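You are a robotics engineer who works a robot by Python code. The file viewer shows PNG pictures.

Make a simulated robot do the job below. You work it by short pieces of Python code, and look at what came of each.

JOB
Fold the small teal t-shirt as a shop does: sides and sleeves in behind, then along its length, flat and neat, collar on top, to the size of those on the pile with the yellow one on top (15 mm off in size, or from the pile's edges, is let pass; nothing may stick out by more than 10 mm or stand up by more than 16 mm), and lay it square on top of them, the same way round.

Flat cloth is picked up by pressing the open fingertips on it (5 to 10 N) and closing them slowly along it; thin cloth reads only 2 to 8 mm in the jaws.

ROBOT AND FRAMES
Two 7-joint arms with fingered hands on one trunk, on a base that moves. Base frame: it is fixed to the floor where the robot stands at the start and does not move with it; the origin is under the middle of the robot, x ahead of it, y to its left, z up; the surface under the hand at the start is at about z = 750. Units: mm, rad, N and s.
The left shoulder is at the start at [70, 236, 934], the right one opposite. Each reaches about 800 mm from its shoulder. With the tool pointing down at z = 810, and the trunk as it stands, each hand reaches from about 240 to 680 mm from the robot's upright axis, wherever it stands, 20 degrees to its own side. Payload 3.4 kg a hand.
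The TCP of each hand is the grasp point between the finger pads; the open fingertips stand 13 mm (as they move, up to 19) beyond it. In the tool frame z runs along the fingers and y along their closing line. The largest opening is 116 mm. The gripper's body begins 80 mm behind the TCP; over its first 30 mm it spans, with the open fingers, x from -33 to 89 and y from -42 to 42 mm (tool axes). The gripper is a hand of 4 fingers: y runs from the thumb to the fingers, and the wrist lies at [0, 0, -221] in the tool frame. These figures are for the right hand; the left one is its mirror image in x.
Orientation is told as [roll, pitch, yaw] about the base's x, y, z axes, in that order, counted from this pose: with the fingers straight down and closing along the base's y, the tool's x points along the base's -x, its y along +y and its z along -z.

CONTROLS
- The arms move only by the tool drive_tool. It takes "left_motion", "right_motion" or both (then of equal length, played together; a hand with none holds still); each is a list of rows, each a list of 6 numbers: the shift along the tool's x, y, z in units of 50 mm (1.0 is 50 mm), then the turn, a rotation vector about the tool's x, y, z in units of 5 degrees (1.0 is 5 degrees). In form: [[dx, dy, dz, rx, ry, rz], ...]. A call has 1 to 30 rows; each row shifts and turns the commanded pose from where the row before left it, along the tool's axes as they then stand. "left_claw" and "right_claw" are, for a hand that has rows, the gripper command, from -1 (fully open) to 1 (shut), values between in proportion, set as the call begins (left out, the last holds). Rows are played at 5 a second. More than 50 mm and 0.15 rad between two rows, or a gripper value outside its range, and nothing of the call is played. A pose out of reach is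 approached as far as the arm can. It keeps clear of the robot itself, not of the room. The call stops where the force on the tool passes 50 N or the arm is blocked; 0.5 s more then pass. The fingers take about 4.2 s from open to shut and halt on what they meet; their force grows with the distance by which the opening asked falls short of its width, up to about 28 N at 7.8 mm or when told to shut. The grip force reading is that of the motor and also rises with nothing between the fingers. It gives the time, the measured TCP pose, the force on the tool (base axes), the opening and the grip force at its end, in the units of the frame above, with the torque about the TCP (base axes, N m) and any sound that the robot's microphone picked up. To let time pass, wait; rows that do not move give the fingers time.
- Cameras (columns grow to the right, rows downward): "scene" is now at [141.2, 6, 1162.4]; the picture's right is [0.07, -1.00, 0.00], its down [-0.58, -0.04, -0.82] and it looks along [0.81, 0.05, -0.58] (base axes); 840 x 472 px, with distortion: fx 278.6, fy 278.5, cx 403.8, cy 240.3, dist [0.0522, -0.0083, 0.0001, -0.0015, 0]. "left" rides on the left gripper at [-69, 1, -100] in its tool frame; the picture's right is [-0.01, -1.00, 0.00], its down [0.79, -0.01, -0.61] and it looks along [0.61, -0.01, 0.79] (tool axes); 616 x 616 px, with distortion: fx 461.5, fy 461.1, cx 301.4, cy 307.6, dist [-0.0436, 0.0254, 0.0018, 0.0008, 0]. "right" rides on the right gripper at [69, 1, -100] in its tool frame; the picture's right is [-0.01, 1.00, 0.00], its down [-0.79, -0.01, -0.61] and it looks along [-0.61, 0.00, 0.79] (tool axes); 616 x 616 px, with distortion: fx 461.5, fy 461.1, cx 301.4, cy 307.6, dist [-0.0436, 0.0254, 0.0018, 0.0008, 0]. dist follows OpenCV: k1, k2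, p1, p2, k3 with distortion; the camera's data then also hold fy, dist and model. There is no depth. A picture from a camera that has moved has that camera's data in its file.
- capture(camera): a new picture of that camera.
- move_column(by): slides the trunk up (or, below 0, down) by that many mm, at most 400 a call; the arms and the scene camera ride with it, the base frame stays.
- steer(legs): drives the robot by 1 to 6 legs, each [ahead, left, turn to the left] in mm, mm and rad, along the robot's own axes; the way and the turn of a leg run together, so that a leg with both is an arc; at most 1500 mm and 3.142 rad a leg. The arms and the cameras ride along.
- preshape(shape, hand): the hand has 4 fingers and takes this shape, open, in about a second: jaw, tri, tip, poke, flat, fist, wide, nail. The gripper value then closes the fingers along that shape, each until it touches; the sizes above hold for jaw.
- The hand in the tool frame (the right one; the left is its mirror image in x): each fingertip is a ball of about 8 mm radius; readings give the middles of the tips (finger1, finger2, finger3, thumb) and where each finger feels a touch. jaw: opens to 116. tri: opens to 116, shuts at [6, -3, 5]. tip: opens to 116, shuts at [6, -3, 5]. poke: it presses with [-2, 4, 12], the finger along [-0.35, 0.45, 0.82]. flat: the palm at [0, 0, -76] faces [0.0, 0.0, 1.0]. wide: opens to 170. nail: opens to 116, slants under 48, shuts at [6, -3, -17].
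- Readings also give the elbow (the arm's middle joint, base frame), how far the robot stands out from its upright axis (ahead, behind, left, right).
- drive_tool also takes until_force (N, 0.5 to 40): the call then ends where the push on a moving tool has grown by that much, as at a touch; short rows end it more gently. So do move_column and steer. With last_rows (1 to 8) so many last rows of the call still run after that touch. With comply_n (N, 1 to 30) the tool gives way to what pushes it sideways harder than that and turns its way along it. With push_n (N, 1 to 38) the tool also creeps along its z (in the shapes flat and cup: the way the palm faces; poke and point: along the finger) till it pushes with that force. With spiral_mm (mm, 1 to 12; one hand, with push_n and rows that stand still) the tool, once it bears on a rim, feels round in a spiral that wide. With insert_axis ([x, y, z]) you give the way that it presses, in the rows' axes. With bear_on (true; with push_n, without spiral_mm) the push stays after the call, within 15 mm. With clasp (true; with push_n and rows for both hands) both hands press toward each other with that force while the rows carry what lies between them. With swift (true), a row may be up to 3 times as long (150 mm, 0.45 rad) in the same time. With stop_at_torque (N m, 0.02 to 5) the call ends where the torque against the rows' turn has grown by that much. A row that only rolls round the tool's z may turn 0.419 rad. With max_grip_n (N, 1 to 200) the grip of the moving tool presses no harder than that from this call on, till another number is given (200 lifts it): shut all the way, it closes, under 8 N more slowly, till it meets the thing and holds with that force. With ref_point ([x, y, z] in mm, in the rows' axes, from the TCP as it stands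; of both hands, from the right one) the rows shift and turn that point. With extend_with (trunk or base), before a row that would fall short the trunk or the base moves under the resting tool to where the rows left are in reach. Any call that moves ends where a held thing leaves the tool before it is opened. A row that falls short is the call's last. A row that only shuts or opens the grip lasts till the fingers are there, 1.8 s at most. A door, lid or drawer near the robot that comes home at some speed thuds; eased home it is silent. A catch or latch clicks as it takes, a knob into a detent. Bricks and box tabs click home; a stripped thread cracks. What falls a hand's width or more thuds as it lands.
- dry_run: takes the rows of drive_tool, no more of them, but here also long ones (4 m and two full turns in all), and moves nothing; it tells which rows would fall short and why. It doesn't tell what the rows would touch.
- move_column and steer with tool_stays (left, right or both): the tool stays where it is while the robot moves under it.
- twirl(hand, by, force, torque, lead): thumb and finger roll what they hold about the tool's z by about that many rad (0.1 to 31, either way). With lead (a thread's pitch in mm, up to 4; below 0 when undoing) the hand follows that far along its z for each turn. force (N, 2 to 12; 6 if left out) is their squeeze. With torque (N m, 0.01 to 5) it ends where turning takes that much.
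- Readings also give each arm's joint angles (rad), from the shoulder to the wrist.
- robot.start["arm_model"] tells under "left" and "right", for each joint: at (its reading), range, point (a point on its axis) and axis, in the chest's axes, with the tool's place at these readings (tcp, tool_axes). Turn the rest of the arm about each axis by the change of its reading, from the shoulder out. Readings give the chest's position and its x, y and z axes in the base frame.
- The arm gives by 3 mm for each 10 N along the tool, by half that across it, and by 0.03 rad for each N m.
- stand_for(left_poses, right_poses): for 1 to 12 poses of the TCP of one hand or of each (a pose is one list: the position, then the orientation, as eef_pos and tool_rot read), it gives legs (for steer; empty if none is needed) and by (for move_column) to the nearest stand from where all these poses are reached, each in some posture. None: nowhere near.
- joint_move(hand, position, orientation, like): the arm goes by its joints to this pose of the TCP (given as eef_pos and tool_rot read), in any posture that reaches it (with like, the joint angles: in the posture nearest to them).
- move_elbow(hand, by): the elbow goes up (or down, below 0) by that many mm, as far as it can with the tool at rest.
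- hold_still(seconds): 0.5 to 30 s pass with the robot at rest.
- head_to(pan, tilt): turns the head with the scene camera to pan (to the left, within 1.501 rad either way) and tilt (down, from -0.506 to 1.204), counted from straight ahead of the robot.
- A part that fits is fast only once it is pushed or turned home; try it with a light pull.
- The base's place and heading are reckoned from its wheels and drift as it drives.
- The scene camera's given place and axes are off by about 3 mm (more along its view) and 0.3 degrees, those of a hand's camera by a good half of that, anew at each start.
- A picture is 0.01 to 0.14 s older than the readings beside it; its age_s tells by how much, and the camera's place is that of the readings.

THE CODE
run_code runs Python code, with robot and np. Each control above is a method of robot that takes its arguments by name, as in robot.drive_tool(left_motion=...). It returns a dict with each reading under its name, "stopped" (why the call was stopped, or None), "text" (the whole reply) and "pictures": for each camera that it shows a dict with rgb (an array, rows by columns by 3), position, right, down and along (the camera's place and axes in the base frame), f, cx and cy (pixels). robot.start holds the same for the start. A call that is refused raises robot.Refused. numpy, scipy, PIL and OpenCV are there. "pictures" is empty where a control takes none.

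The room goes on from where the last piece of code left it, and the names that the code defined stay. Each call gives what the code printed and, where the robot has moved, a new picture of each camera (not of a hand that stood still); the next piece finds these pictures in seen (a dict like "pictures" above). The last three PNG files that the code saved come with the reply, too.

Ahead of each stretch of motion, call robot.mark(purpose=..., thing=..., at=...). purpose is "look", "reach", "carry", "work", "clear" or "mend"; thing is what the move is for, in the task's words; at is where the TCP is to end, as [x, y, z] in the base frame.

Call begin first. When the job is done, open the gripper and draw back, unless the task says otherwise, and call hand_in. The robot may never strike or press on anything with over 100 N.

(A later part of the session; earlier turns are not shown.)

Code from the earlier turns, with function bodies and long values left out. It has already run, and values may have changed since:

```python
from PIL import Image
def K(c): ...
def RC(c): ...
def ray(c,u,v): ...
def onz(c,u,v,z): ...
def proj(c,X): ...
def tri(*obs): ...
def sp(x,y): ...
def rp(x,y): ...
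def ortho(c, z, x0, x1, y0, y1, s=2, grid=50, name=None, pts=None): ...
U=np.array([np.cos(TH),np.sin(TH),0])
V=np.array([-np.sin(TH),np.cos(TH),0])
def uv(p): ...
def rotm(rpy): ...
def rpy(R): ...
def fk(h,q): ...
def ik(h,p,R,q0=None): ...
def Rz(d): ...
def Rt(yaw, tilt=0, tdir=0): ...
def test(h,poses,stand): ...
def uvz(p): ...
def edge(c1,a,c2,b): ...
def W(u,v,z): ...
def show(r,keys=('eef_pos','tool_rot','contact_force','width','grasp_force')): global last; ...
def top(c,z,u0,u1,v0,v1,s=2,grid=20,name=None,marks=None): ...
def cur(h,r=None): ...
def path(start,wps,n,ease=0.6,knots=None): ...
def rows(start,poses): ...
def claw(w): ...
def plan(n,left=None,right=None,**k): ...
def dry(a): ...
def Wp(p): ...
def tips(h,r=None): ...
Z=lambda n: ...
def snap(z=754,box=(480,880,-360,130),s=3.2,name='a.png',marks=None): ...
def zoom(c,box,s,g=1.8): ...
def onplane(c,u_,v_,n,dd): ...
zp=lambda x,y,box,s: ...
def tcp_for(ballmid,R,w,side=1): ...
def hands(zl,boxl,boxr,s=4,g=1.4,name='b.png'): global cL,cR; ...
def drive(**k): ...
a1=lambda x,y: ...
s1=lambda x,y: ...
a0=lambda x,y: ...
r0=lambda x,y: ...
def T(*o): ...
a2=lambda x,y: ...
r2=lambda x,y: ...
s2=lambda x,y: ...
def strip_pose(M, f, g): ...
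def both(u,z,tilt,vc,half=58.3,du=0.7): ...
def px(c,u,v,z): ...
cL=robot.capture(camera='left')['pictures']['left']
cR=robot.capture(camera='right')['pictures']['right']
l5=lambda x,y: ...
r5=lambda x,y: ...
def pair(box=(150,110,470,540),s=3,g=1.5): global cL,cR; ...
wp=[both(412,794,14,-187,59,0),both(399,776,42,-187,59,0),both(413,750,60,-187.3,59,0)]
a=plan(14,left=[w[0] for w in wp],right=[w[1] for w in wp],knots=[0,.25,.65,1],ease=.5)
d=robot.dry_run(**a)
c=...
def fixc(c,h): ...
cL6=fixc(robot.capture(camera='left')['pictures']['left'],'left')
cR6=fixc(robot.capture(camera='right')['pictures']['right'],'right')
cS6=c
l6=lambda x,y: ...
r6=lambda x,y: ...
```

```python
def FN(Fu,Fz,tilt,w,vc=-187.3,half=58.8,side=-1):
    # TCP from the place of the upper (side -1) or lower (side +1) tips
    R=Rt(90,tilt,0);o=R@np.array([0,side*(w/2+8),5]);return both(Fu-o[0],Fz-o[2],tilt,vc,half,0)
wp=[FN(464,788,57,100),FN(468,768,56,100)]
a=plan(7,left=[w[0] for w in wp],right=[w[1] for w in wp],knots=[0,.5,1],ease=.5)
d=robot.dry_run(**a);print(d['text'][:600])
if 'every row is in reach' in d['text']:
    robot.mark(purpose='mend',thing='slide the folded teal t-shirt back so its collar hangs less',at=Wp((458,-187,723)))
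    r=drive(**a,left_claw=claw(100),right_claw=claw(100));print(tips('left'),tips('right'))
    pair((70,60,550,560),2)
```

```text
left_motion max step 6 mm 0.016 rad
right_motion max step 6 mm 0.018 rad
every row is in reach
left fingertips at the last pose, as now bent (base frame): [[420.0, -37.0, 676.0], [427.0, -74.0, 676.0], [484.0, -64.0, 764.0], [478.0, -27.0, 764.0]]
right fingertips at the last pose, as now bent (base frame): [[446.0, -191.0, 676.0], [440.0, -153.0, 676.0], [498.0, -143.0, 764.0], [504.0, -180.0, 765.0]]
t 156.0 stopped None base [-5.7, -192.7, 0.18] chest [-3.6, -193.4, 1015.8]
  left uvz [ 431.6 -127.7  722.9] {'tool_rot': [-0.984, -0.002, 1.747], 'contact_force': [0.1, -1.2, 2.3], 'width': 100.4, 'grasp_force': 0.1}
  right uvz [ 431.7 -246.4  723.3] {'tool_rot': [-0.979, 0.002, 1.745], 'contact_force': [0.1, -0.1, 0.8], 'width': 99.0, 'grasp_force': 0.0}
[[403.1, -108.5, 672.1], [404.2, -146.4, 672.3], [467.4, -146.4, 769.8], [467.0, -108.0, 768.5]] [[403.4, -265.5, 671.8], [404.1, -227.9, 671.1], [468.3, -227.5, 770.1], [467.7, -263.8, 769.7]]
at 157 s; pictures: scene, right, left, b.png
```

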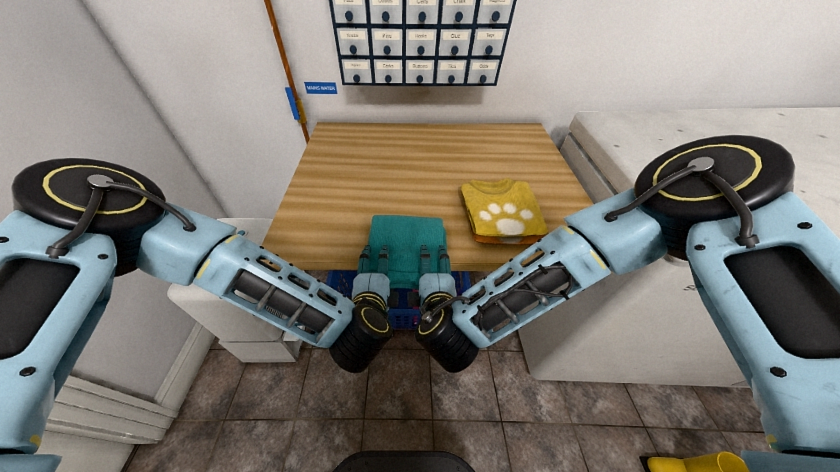

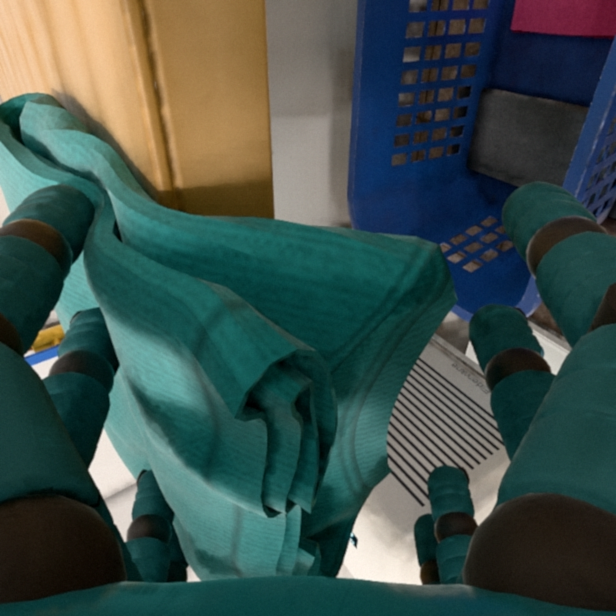

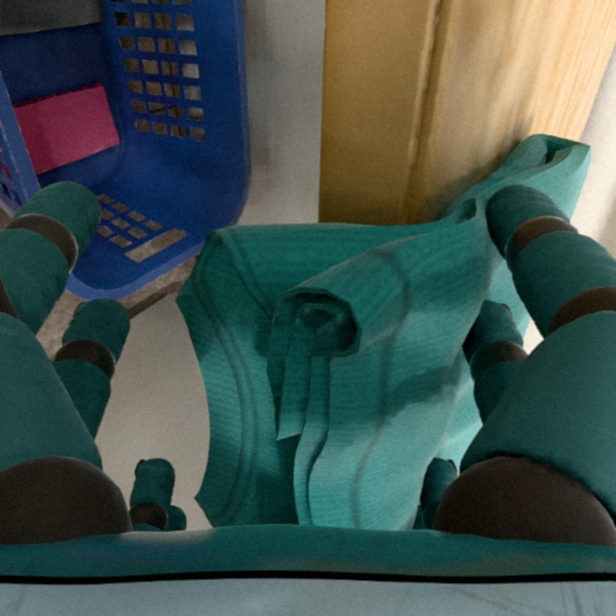

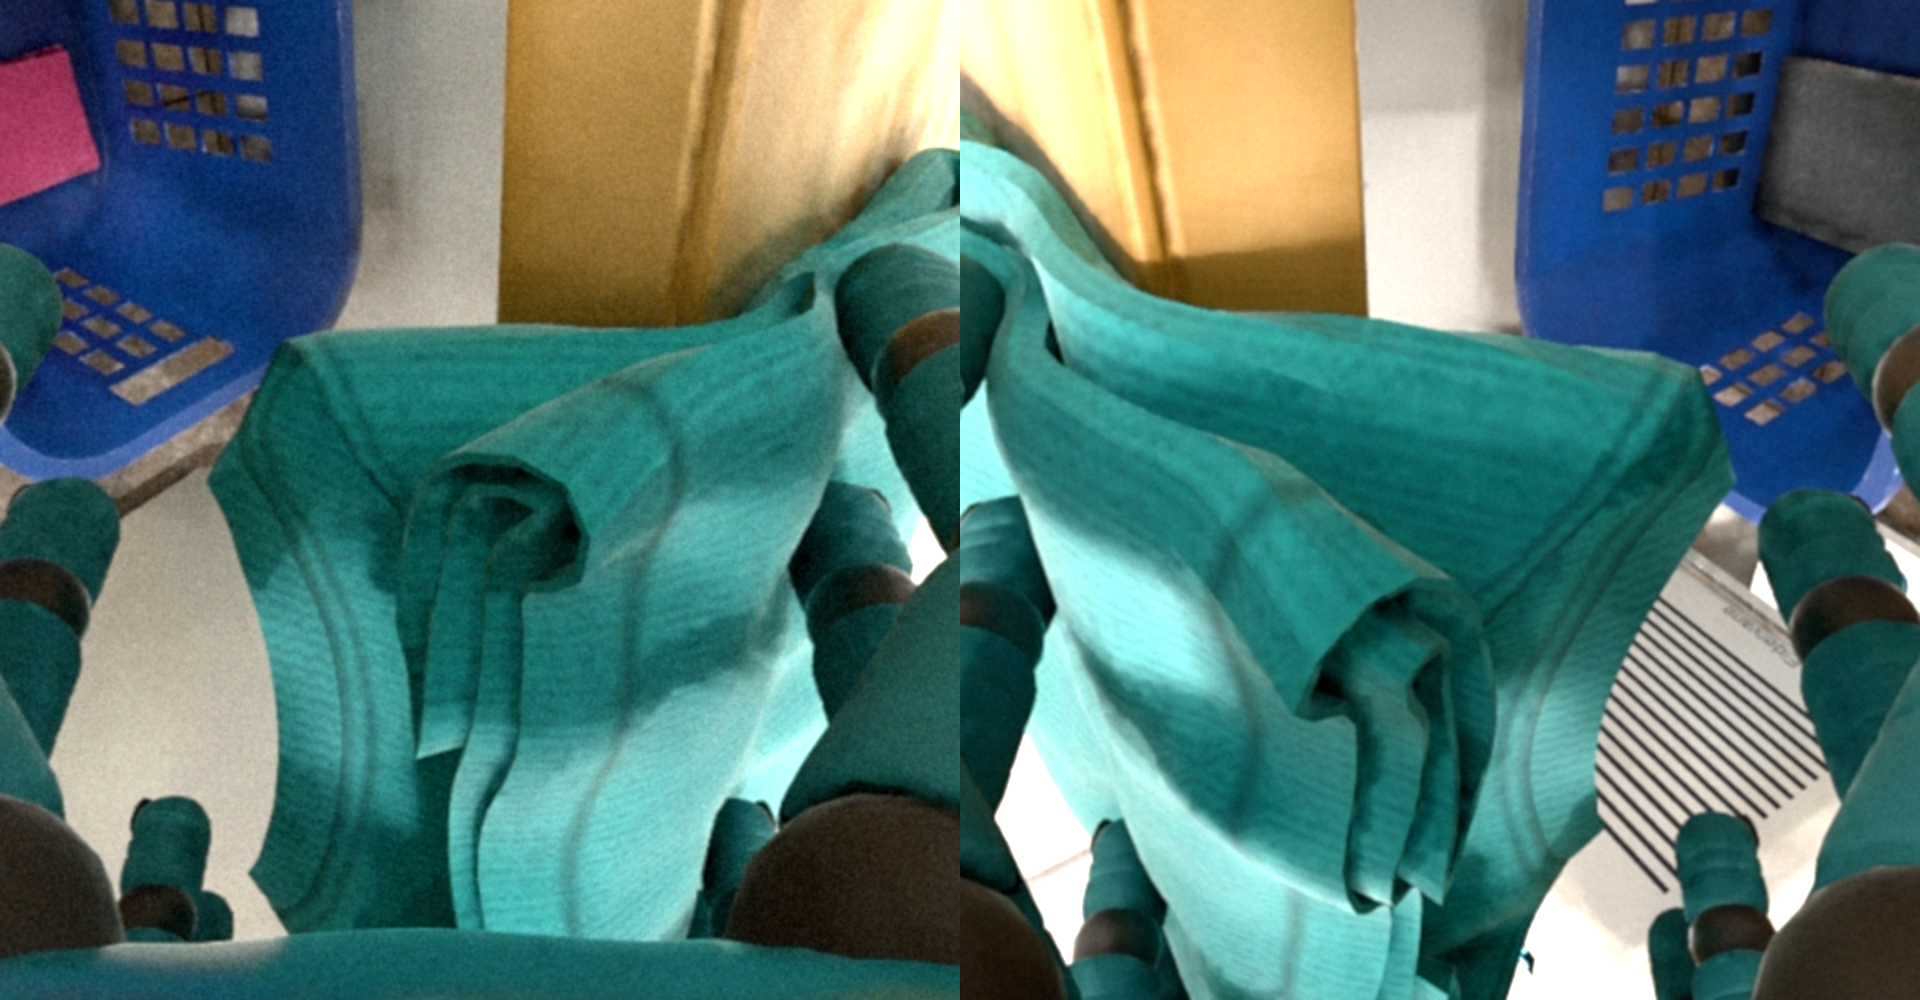

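```python
import inspect
pair(box=(60,60,560,600),s=2,g=1.3)
cS=robot.capture(camera='scene')['pictures']['scene']
Image.fromarray(cS['rgb']).resize((1680,944),Image.LANCZOS).save('a.png')
print(tips('left'),tips('right'))
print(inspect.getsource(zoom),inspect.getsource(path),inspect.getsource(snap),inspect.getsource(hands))
```

```text
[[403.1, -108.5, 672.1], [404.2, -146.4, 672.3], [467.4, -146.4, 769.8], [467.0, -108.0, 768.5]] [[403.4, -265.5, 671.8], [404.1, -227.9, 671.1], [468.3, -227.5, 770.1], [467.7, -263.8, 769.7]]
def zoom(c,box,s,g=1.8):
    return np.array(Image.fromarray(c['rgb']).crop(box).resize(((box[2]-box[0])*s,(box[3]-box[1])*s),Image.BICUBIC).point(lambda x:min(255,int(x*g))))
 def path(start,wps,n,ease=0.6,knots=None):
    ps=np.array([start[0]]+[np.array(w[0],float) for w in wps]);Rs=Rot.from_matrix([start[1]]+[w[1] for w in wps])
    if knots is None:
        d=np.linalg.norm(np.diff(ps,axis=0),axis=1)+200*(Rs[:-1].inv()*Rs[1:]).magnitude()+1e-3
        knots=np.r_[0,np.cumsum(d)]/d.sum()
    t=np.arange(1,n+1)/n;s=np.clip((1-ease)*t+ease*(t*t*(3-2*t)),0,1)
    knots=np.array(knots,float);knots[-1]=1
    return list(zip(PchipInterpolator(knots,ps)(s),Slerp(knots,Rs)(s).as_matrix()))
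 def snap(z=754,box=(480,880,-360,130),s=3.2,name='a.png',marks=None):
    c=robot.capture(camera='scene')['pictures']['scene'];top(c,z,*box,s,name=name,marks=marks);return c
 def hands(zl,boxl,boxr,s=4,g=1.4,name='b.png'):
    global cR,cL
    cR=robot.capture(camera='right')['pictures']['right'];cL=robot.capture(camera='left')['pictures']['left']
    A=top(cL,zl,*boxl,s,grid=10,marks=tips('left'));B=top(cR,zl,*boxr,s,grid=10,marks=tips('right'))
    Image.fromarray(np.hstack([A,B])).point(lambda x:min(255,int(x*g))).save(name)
at 158 s; pictures: b.png, a.png
```

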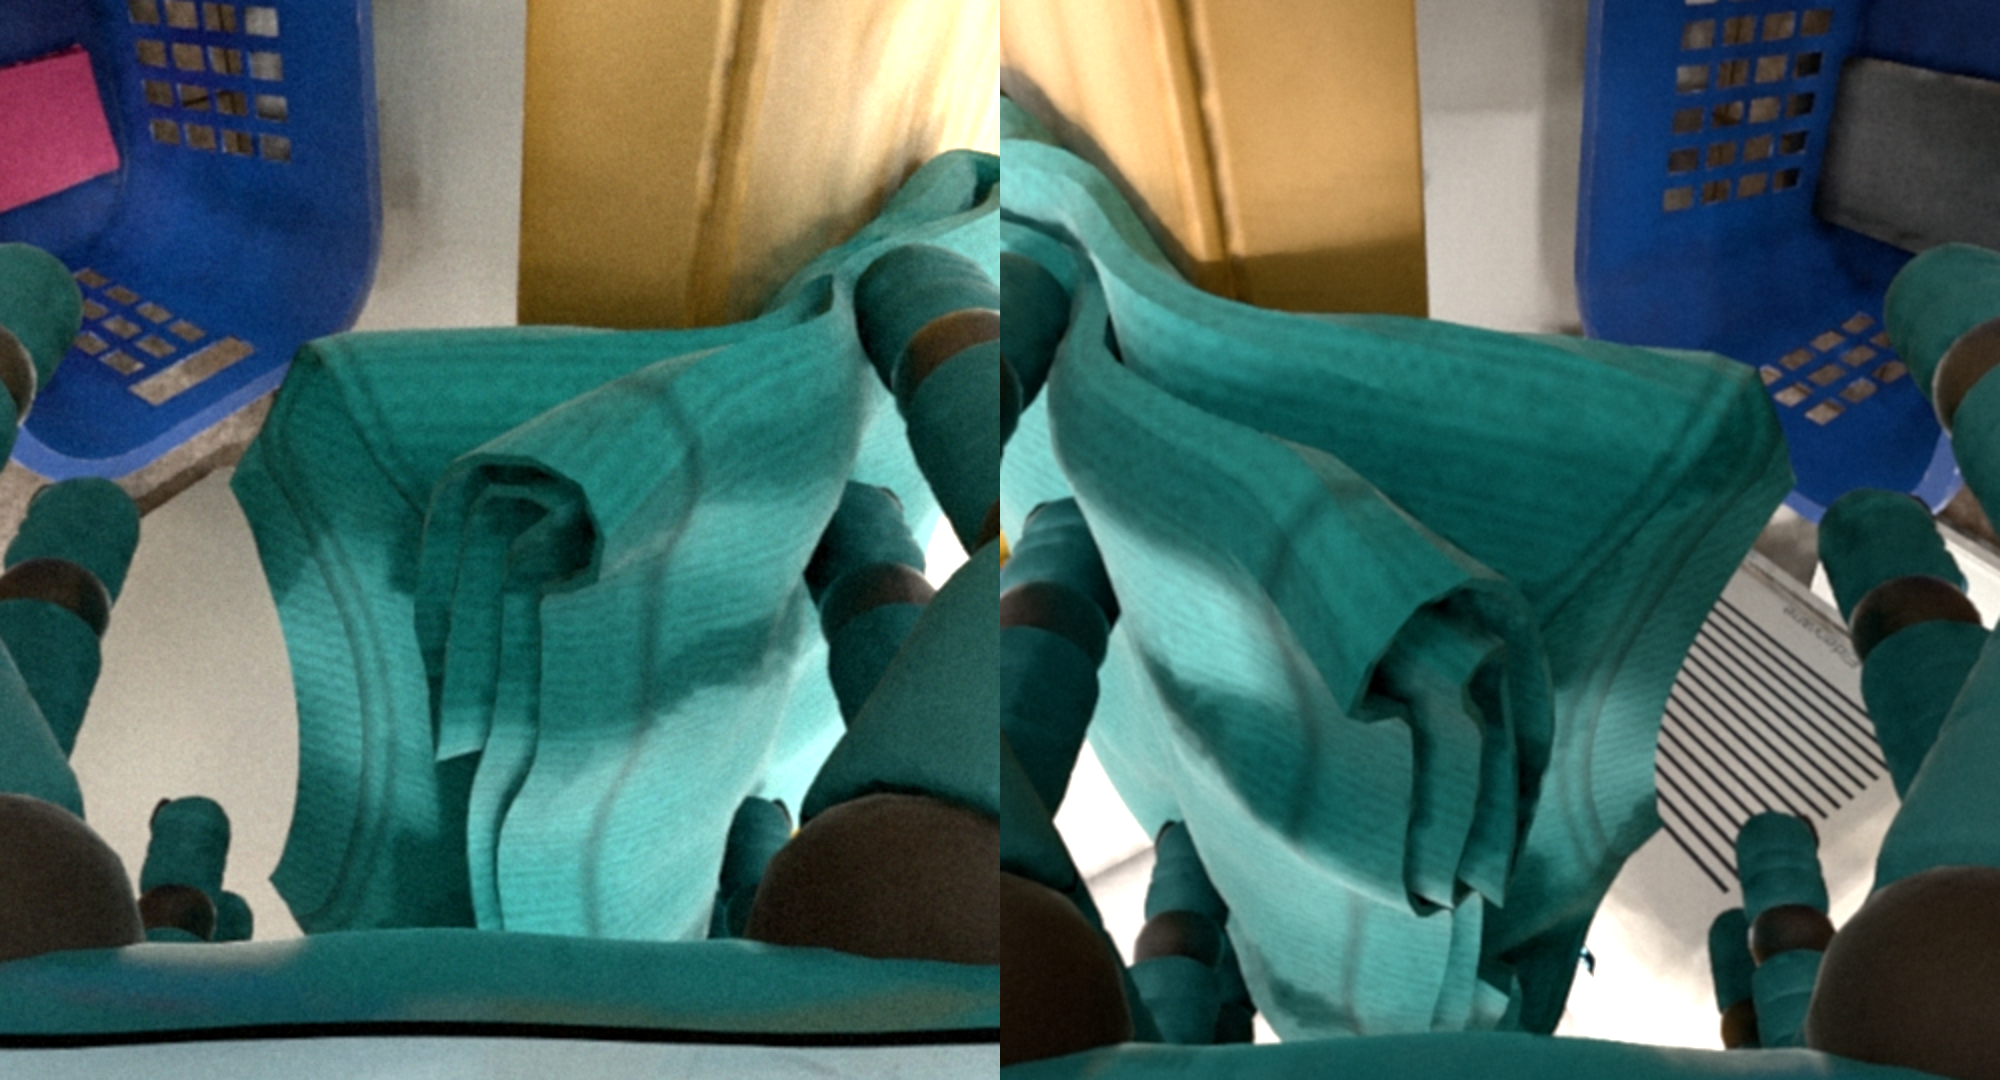

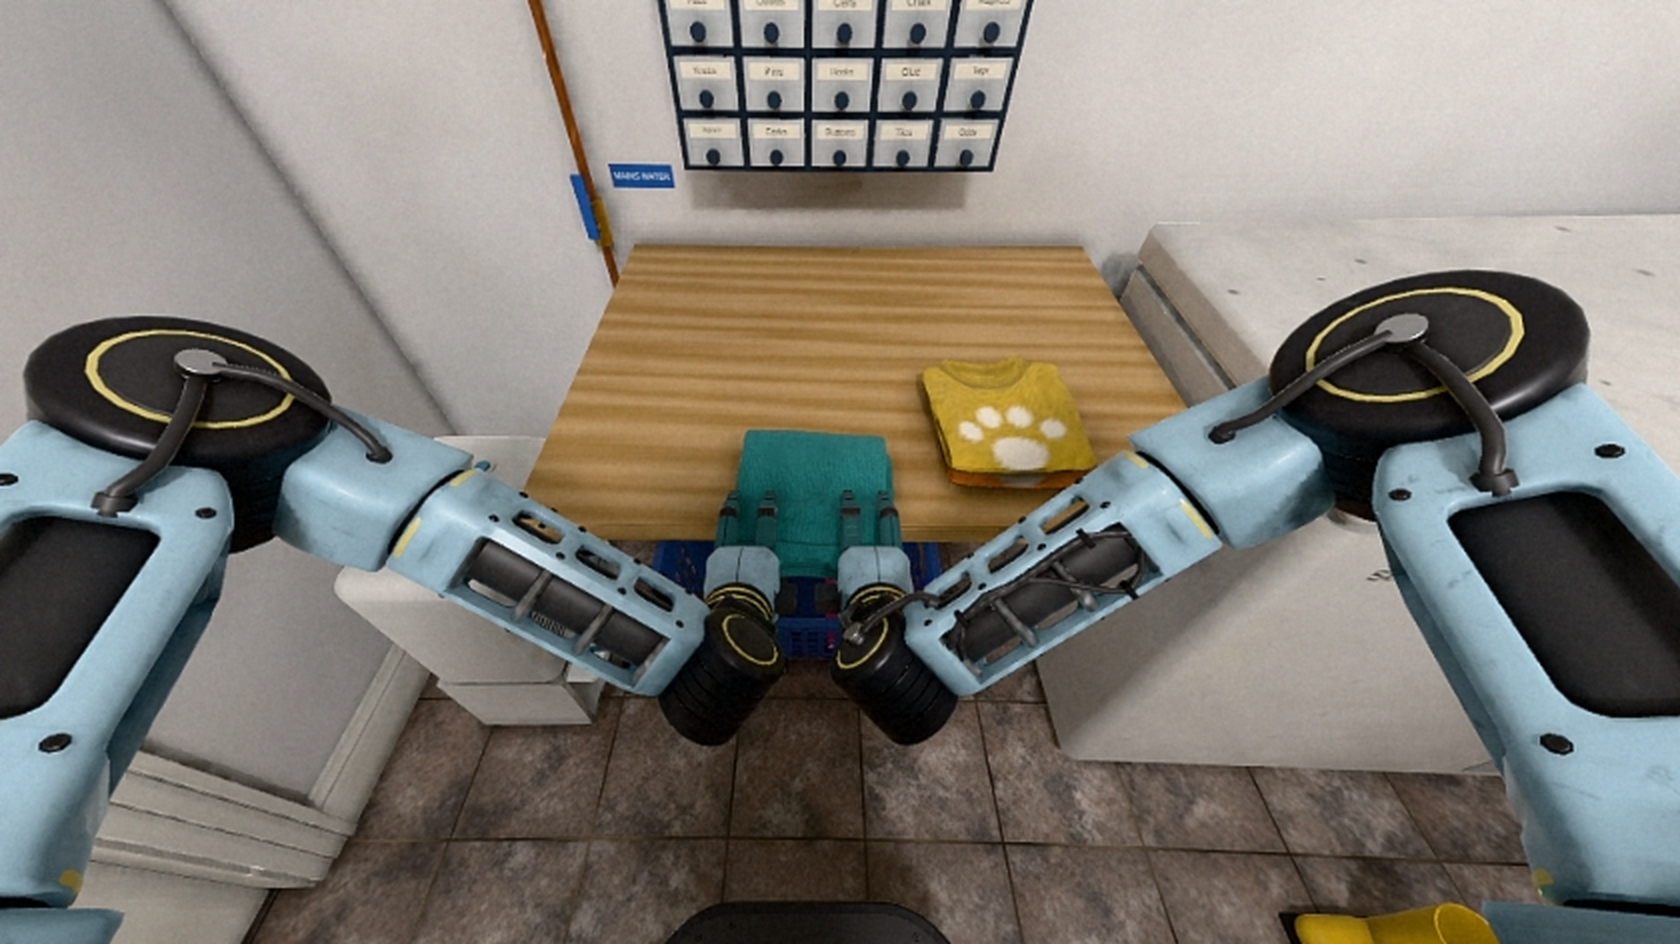

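```python
L0,R0_=FN(469.5,767.3,56,100);L1,_=FN(492.5,767.0,56,100);_,R1=FN(497.0,767.0,56,100)
print(L1[0],R1[0])
a=plan(9,left=[L0,L1],right=[R0_,R1],knots=[0,0.2,1])
d=robot.dry_run(**a);print(d['text'][:300])
if 'every row is in reach' in d['text']:
    robot.mark(purpose='mend',thing='small teal t-shirt',at=Wp(L1[0]))
    r=drive(**a)
    print(tips('left'),tips('right'))
    pair(box=(60,60,560,600),s=2,g=1.3)
```

```text
(np.float64(455.92162373592146), -128.5, np.float64(721.7117853091613)) (np.float64(460.42162373592146), -246.10000000000002, np.float64(721.7117853091613))
left_motion max step 5 mm 0.004 rad
right_motion max step 6 mm 0.001 rad
every row is in reach
left fingertips at the last pose, as now bent (base frame): [[441.0, -34.0, 670.0], [447.0, -71.0, 670.0], [512.0, -60.0, 766.0], [505.0, -23.0, 766.0]]
right fingertips at the last pose, as now bent (base frame): [[472.0, -186.0, 670.0], [465.0, -148.0, 671.0], [529.0, -137.0,
t 160.8 stopped None base [-5.7, -192.7, 0.18] chest [-3.8, -193.5, 1014.2]
  left uvz [ 455.9 -128.5  721.6] {'tool_rot': [-0.976, 0.0, 1.747], 'contact_force': [-0.2, -1.2, 2.1], 'width': 99.0, 'grasp_force': 0.1}
  right uvz [ 460.  -245.9  722.1] {'tool_rot': [-0.981, 0.0, 1.747], 'contact_force': [-1.0, -0.3, 1.1], 'width': 98.8, 'grasp_force': 0.0}
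[[427.0, -109.5, 671.0], [428.1, -147.4, 671.2], [492.1, -147.2, 767.0], [491.5, -110.7, 767.4]] [[431.9, -265.0, 670.5], [432.5, -227.4, 669.9], [496.8, -226.9, 768.0], [495.4, -264.9, 767.5]]
at 161 s; pictures: scene, right, left, b.png
```

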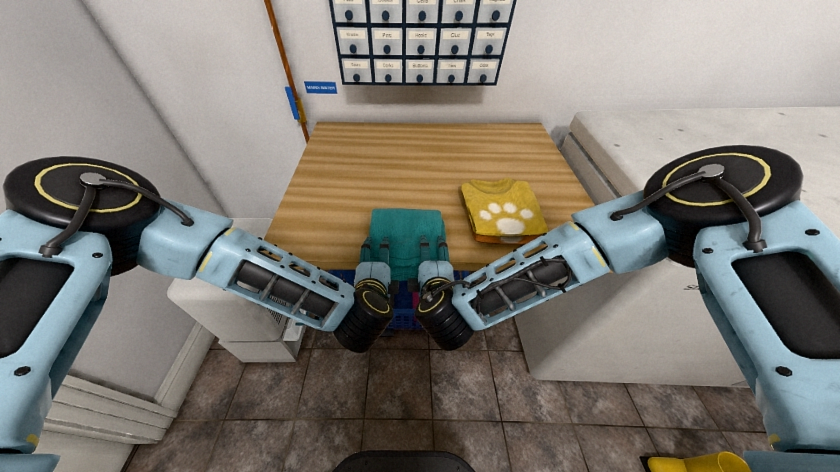

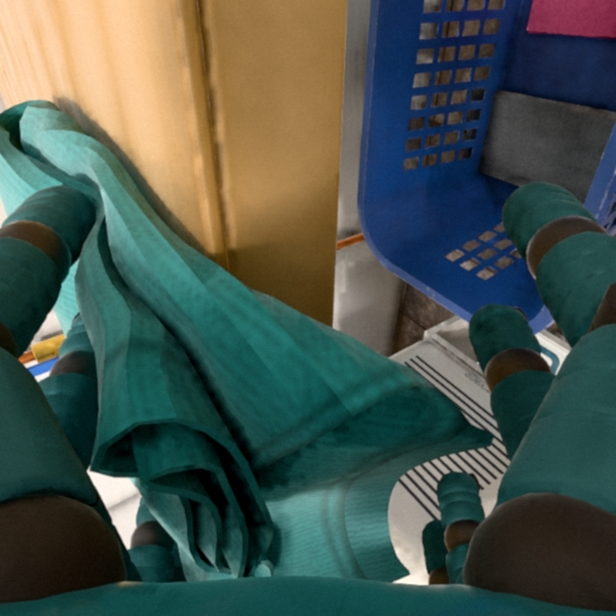

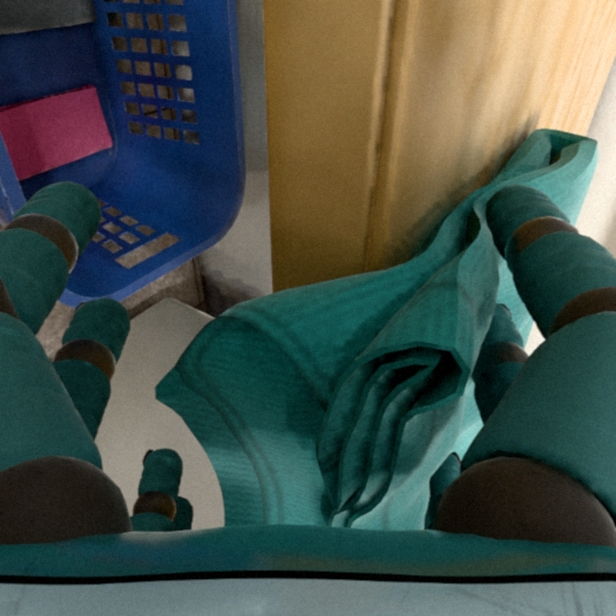

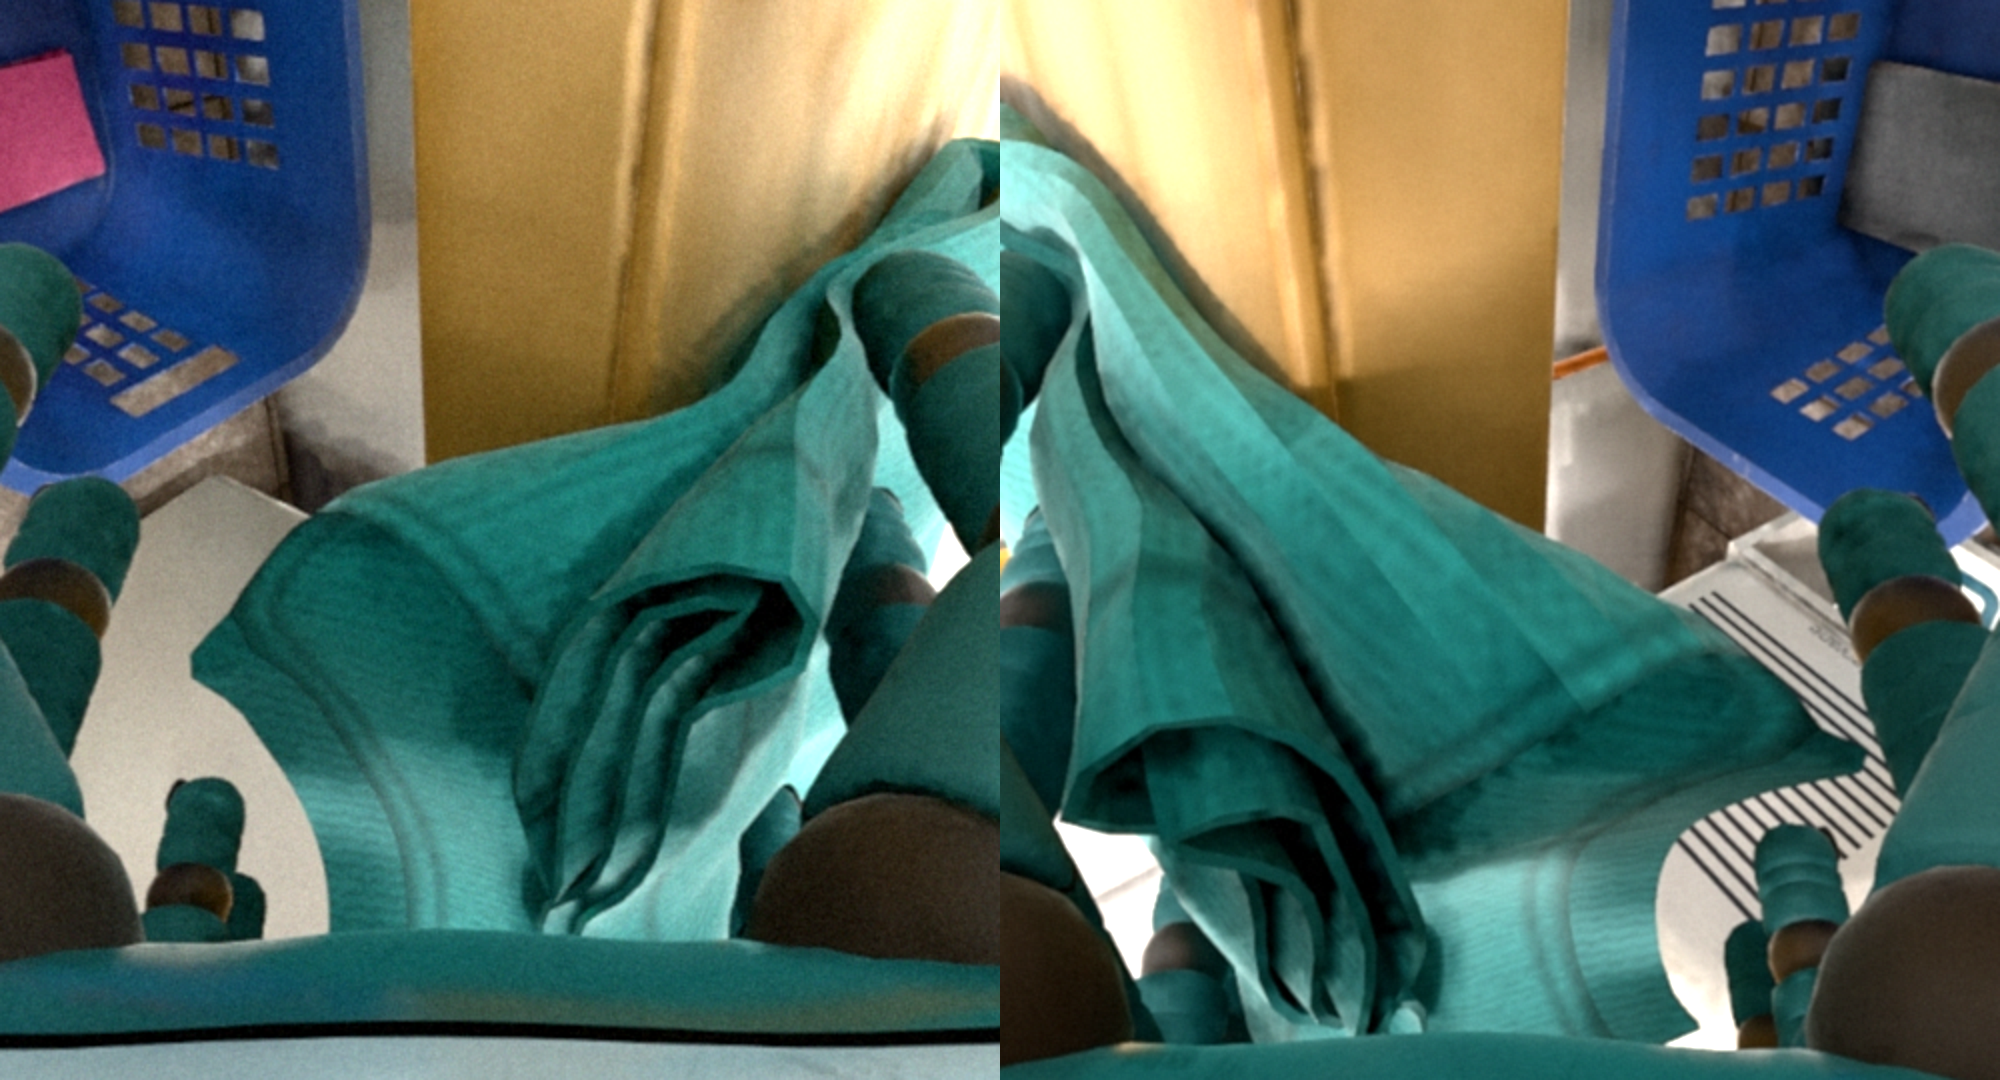

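```python
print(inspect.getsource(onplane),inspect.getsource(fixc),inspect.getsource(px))
fL=fixc(cL,'left');fR=fixc(cR,'right')
def ov(c,x,y,v):
    A=uvz(onz(c,x,y,700));B=uvz(onz(c,x,y,600));A=np.array(A);B=np.array(B);t=(v-A[1])/(B[1]-A[1]);return (A+t*(B-A)).round(1)
zl=lambda x,y:(60+x/2,60+y/2)
zr=lambda x,y:(60+(x-1000)/2,60+y/2)
print('L collar pt',T((fL,*zl(193,675)),(fR,*zr(1700,1035))))
for n,p,v in(('L collar pt',(193,675),-143),('L shoulder',(325,512),-106),('L hem',(810,610),-108),('L hem2',(720,570),-105),('L hem3',(600,600),-115)): print(n,ov(fL,*zl(*p),v))
for n,p,v in(('R collar pt',(1865,760),-238),('R shoulder',(1700,620),-267),('R hem',(1065,820),-262),('R hem2',(1180,715),-268),('R hem3',(1340,790),-255)): print(n,ov(fR,*zr(*p),v))
cS=snap(z=772,box=(380,640,-320,-60),s=4)
print(uvz(np.array(cL['position'])),uvz(np.array(cR['position'])))
```

```text
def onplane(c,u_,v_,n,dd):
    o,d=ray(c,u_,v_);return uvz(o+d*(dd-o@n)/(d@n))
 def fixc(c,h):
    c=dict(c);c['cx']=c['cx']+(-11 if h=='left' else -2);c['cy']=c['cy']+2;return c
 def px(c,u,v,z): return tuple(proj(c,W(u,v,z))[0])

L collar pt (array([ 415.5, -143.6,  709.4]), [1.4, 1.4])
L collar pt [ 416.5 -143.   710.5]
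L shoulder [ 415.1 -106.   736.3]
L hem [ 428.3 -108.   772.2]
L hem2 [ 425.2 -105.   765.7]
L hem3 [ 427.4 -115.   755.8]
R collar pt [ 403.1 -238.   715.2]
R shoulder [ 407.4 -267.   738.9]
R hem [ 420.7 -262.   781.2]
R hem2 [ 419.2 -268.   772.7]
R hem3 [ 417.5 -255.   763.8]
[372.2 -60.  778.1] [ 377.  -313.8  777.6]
at 161 s; pictures: a.png
```

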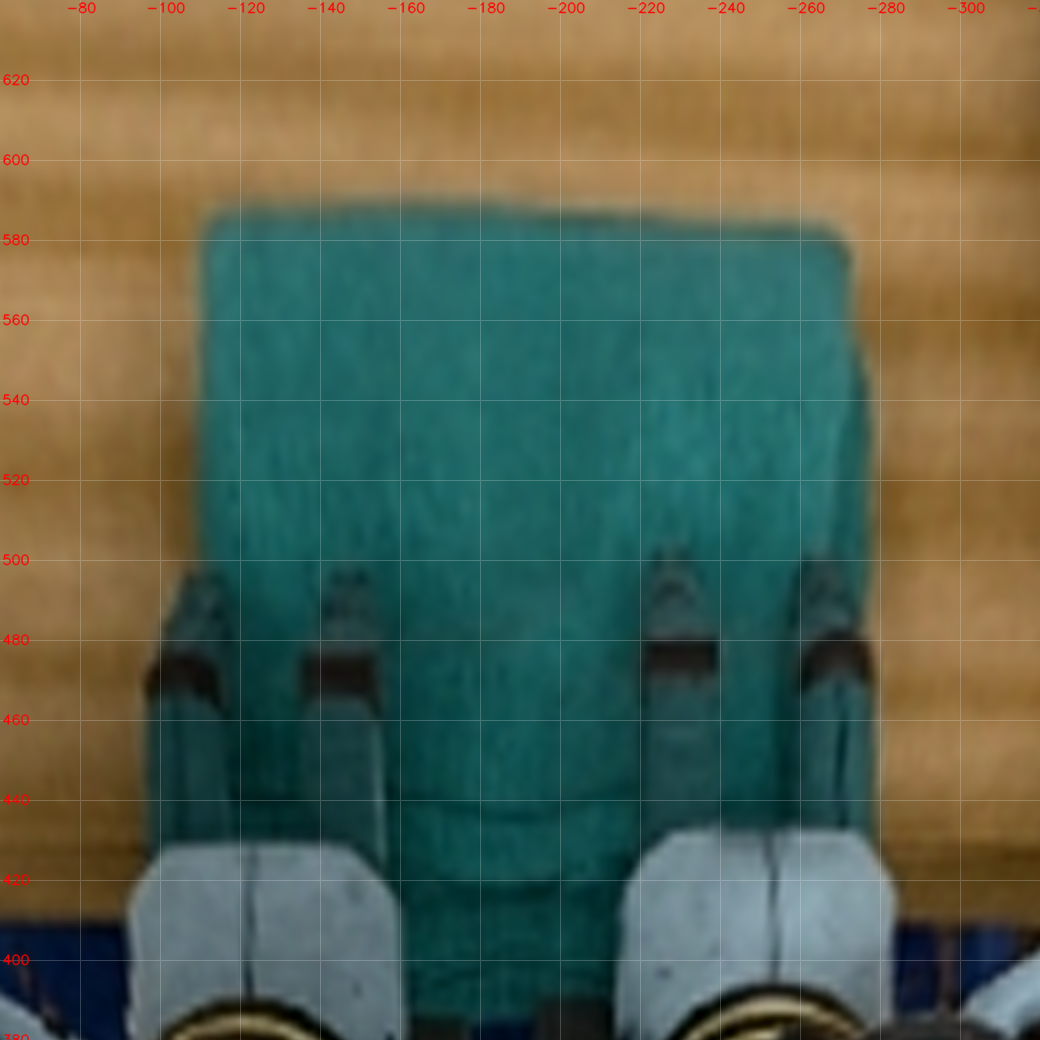

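```python
vc=-188.5
LO=lambda u,z,tl,w:FN(u,z,tl,w,vc=vc,side=1)
A=FN(495,779,57,106,vc=vc);A=(FN(495,779,57,106,vc=vc)[0],FN(499,779,57,106,vc=vc)[1]);B=LO(444,675.5,58,114)
a=plan(5,left=[A[0],B[0]],right=[A[1],B[1]],knots=[0,0.45,1],ease=0.3)
d=robot.dry_run(**a);print(d['text'][:60])
assert 'every row is in reach' in d['text']
robot.mark(purpose='reach',thing='small teal t-shirt',at=Wp(LO(432,748,58,30)[0][0]))
r=drive(**a,left_claw=claw(114),right_claw=claw(114));print(tips('left'),tips('right'))
S=[(0.25,441.5),(0.5,435),(0.75,432.5),(1,432)]
P=[LO(u,675.5+72.5*s,58,114-84*s) for s,u in S]
a=plan(15,left=[p[0] for p in P],right=[p[1] for p in P],knots=[0]+[s for s,_ in S],ease=0.0)
d=robot.dry_run(**a);print(d['text'][:60])
assert 'every row is in reach' in d['text']
r=drive(**a,left_claw=claw(30),right_claw=claw(30));print(tips('left'),tips('right'))
pair(box=(60,60,560,600),s=2,g=1.3)
```

```text
left_motion max step 7 mm 0.009 rad
right_motion max step 5 mm 0.007 rad
every row is in reach
left fingertips at the last pose, as n
t 162.4 stopped None base [-5.7, -192.7, 0.18] chest [-3.0, -193.4, 1014.2]
  left uvz [ 474.  -129.6  732.6] {'tool_rot': [-1.007, -0.002, 1.747], 'contact_force': [0.1, -0.8, 0.9], 'width': 113.4, 'grasp_force': 0.0}
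  right uvz [ 474.9 -247.1  732.1] {'tool_rot': [-1.005, 0.0, 1.745], 'contact_force': [0.3, -0.1, -1.3], 'width': 112.6, 'grasp_force': 0.2}
[[444.0, -110.3, 674.9], [443.9, -148.7, 674.5], [512.5, -148.5, 784.7], [512.2, -112.0, 785.5]] [[444.0, -266.4, 675.6], [444.1, -228.9, 675.0], [513.7, -228.9, 784.6], [513.0, -266.1, 784.4]]
left_motion max step 4 mm 0.002 rad
right_motion max step 4 mm 0.002 rad
every row is in reach
left fingertips at the last pose, as n
t 166.0 stopped None base [-5.6, -192.7, 0.18] chest [-3.2, -193.5, 1013.9]
  left uvz [ 440.4 -129.9  770.1] {'tool_rot': [-1.014, 0.005, 1.738], 'contact_force': [1.0, -0.3, 0.4], 'width': 12.0, 'grasp_force': 0.9}
  right uvz [ 440.4 -247.5  770.4] {'tool_rot': [-1.014, 0.0, 1.747], 'contact_force': [0.6, 0.5, -1.0], 'width': 13.2, 'grasp_force': 0.6}
[[435.4, -111.5, 754.1], [435.0, -149.1, 754.9], [454.2, -148.9, 782.5], [449.7, -111.9, 776.7]] [[435.2, -267.2, 754.8], [434.9, -228.2, 752.9], [450.6, -229.2, 779.2], [449.8, -266.2, 776.9]]
at 166 s; pictures: scene, right, left, b.png
```

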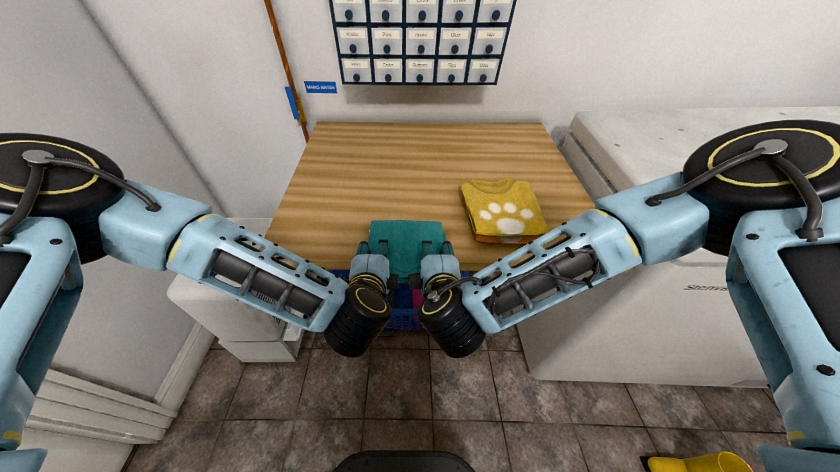

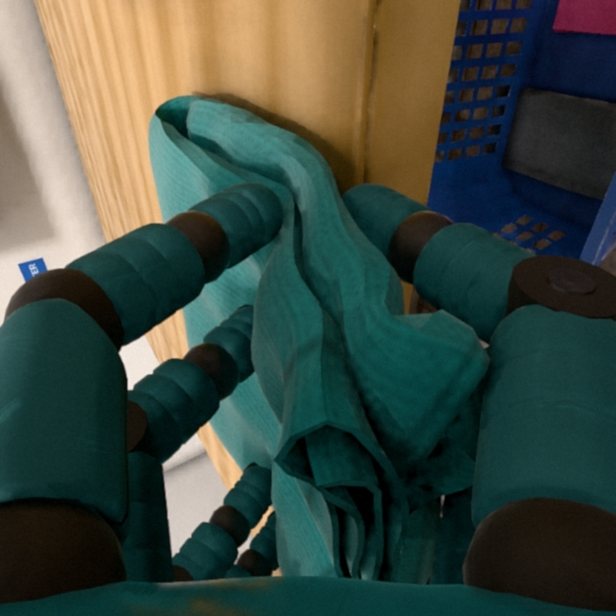

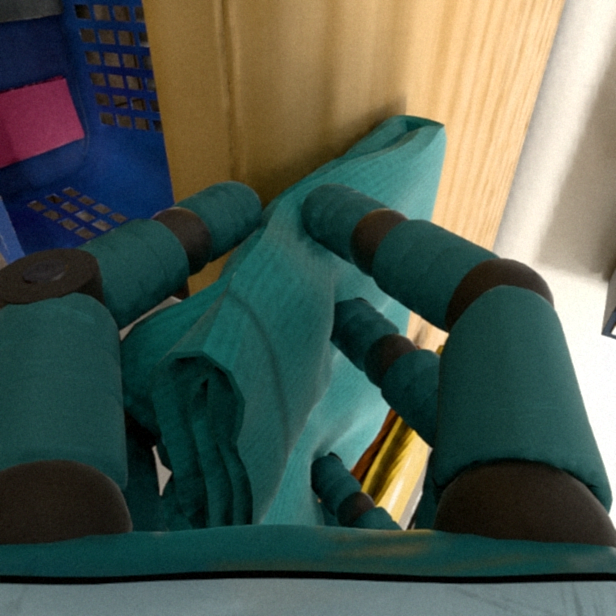

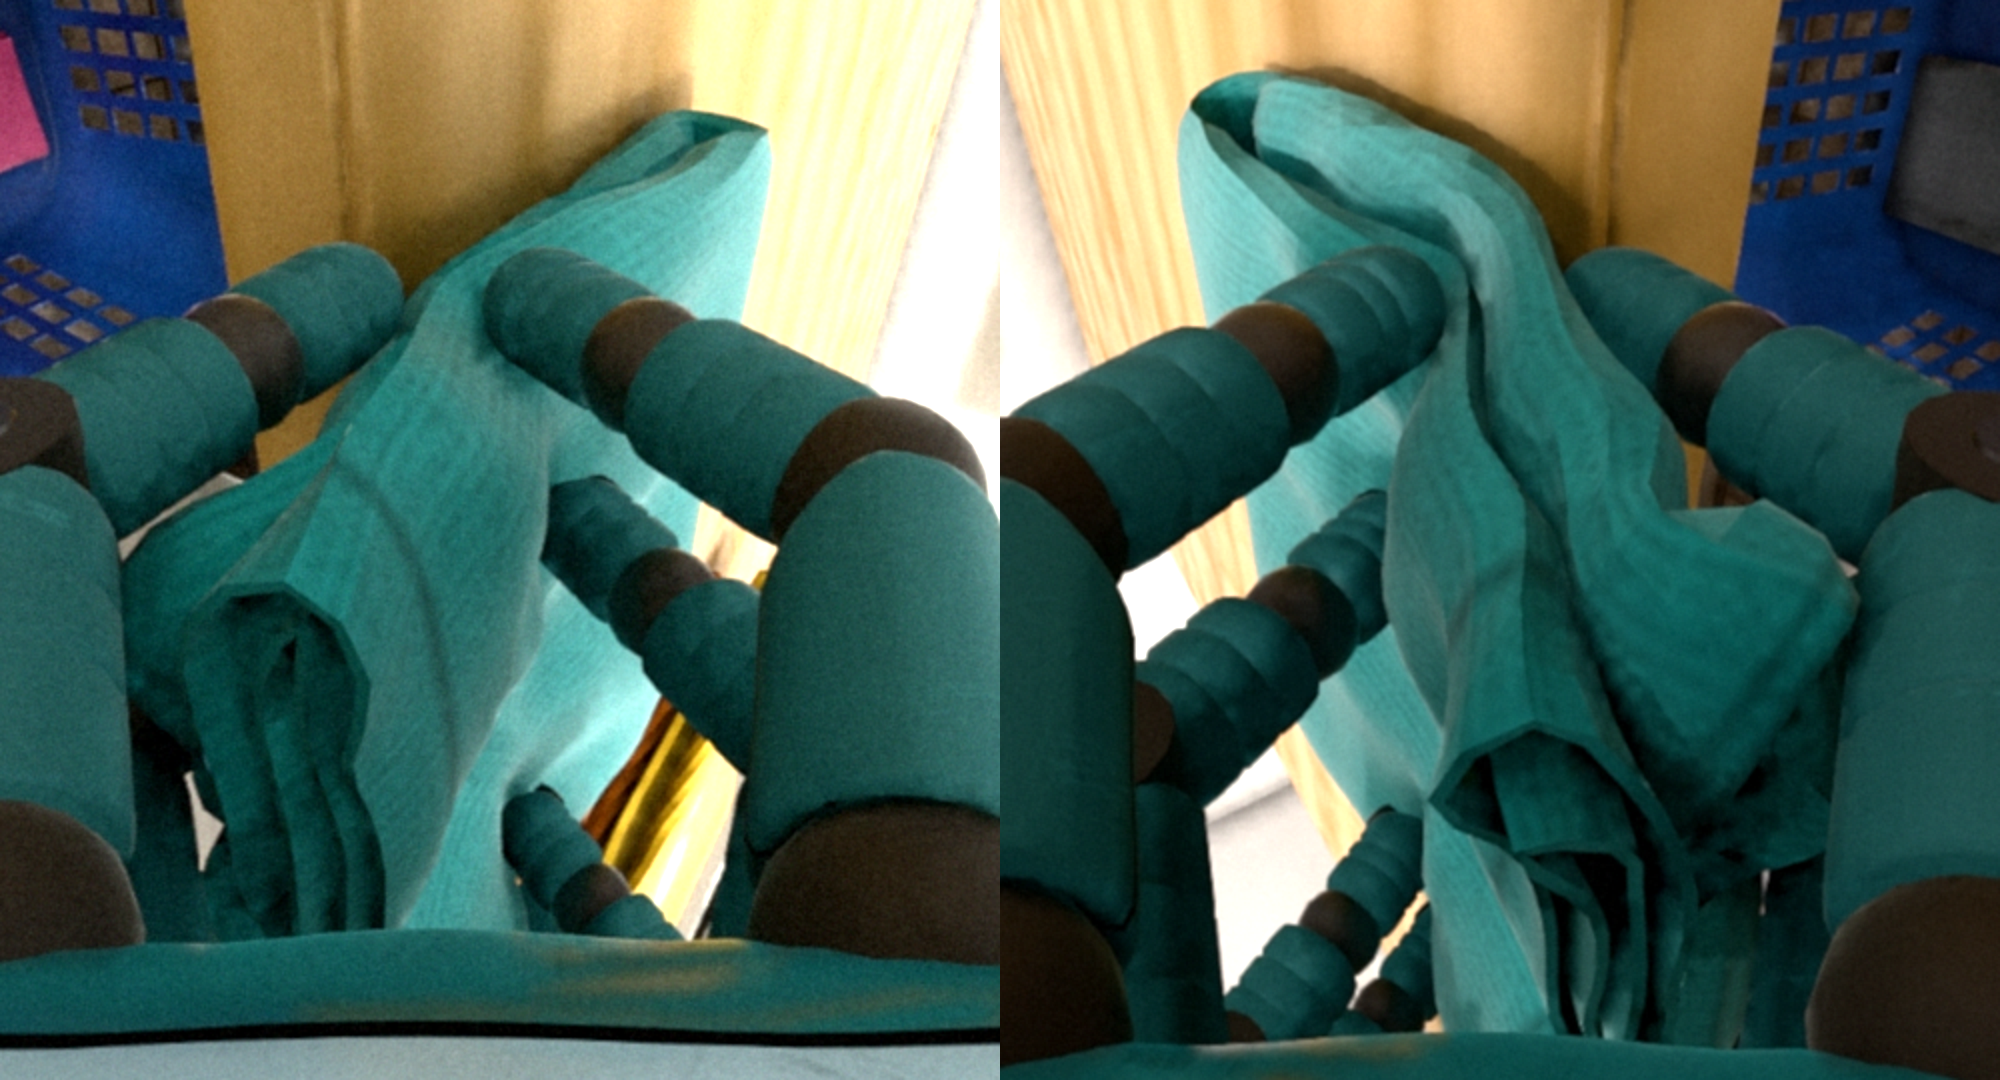

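```python
print(r['text'])
pair(box=(60,160,560,600),s=2,g=2.6)
cS=snap(z=772,box=(380,640,-320,-60),s=4)
```

```text
time: 166.0
left_eef_pos: [456.3, -51.4, 770.1]
left_tool_rot: [-1.014, 0.005, 1.738]
left_contact_force: [1.0, -0.3, 0.4]
left_torque: [-0.02, 0.12, 0.04]
left_width: 12.0
left_grasp_force: 0.9
left_shape: jaw
left_fingertips: [[-18.4, 16.3, 4.0], [19.2, 15.8, 3.6], [19.0, -17.8, 5.3], [-18.0, -10.5, 4.2]]
left_joint angles: [1.751, 0.391, -2.175, 2.224, -2.745, 1.489, 2.147]
left_elbow: [262.0, 179.0, 1045.0]
right_eef_pos: [476.7, -167.3, 770.4]
right_tool_rot: [-1.014, 0.0, 1.747]
right_contact_force: [0.6, 0.5, -1.0]
right_torque: [0.04, -0.02, -0.02]
right_width: 13.2
right_grasp_force: 0.6
right_shape: jaw
right_fingertips: [[19.7, 16.0, 3.8], [-19.3, 17.8, 4.6], [-18.3, -12.9, 4.0], [18.7, -10.4, 4.5]]
right_joint angles: [1.798, 0.356, -2.213, 2.224, 0.433, -1.485, -0.944]
right_elbow: [376.0, -440.0, 1057.0]
left joints allow a turn about the tool's z of: [5.76, -1.047]
right joints allow a turn about the tool's z of: [5.585, -2.618]
trunk travel left (down, up): [-521.0, 419.0]
robot x, y, heading: [-5.6, -192.7, 0.18]
stands out: [500.0, 260.0, 390.0, 380.0]
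chest position: [-3.2, -193.5, 1013.9]
chest axes: [[0.9839, 0.1789, -0.0027], [-0.1789, 0.9839, 0.0], [0.0027, 0.0005, 1.0]]
head pan, tilt: [0.0, 0.85]
at 166 s; pictures: b.png, a.png
```

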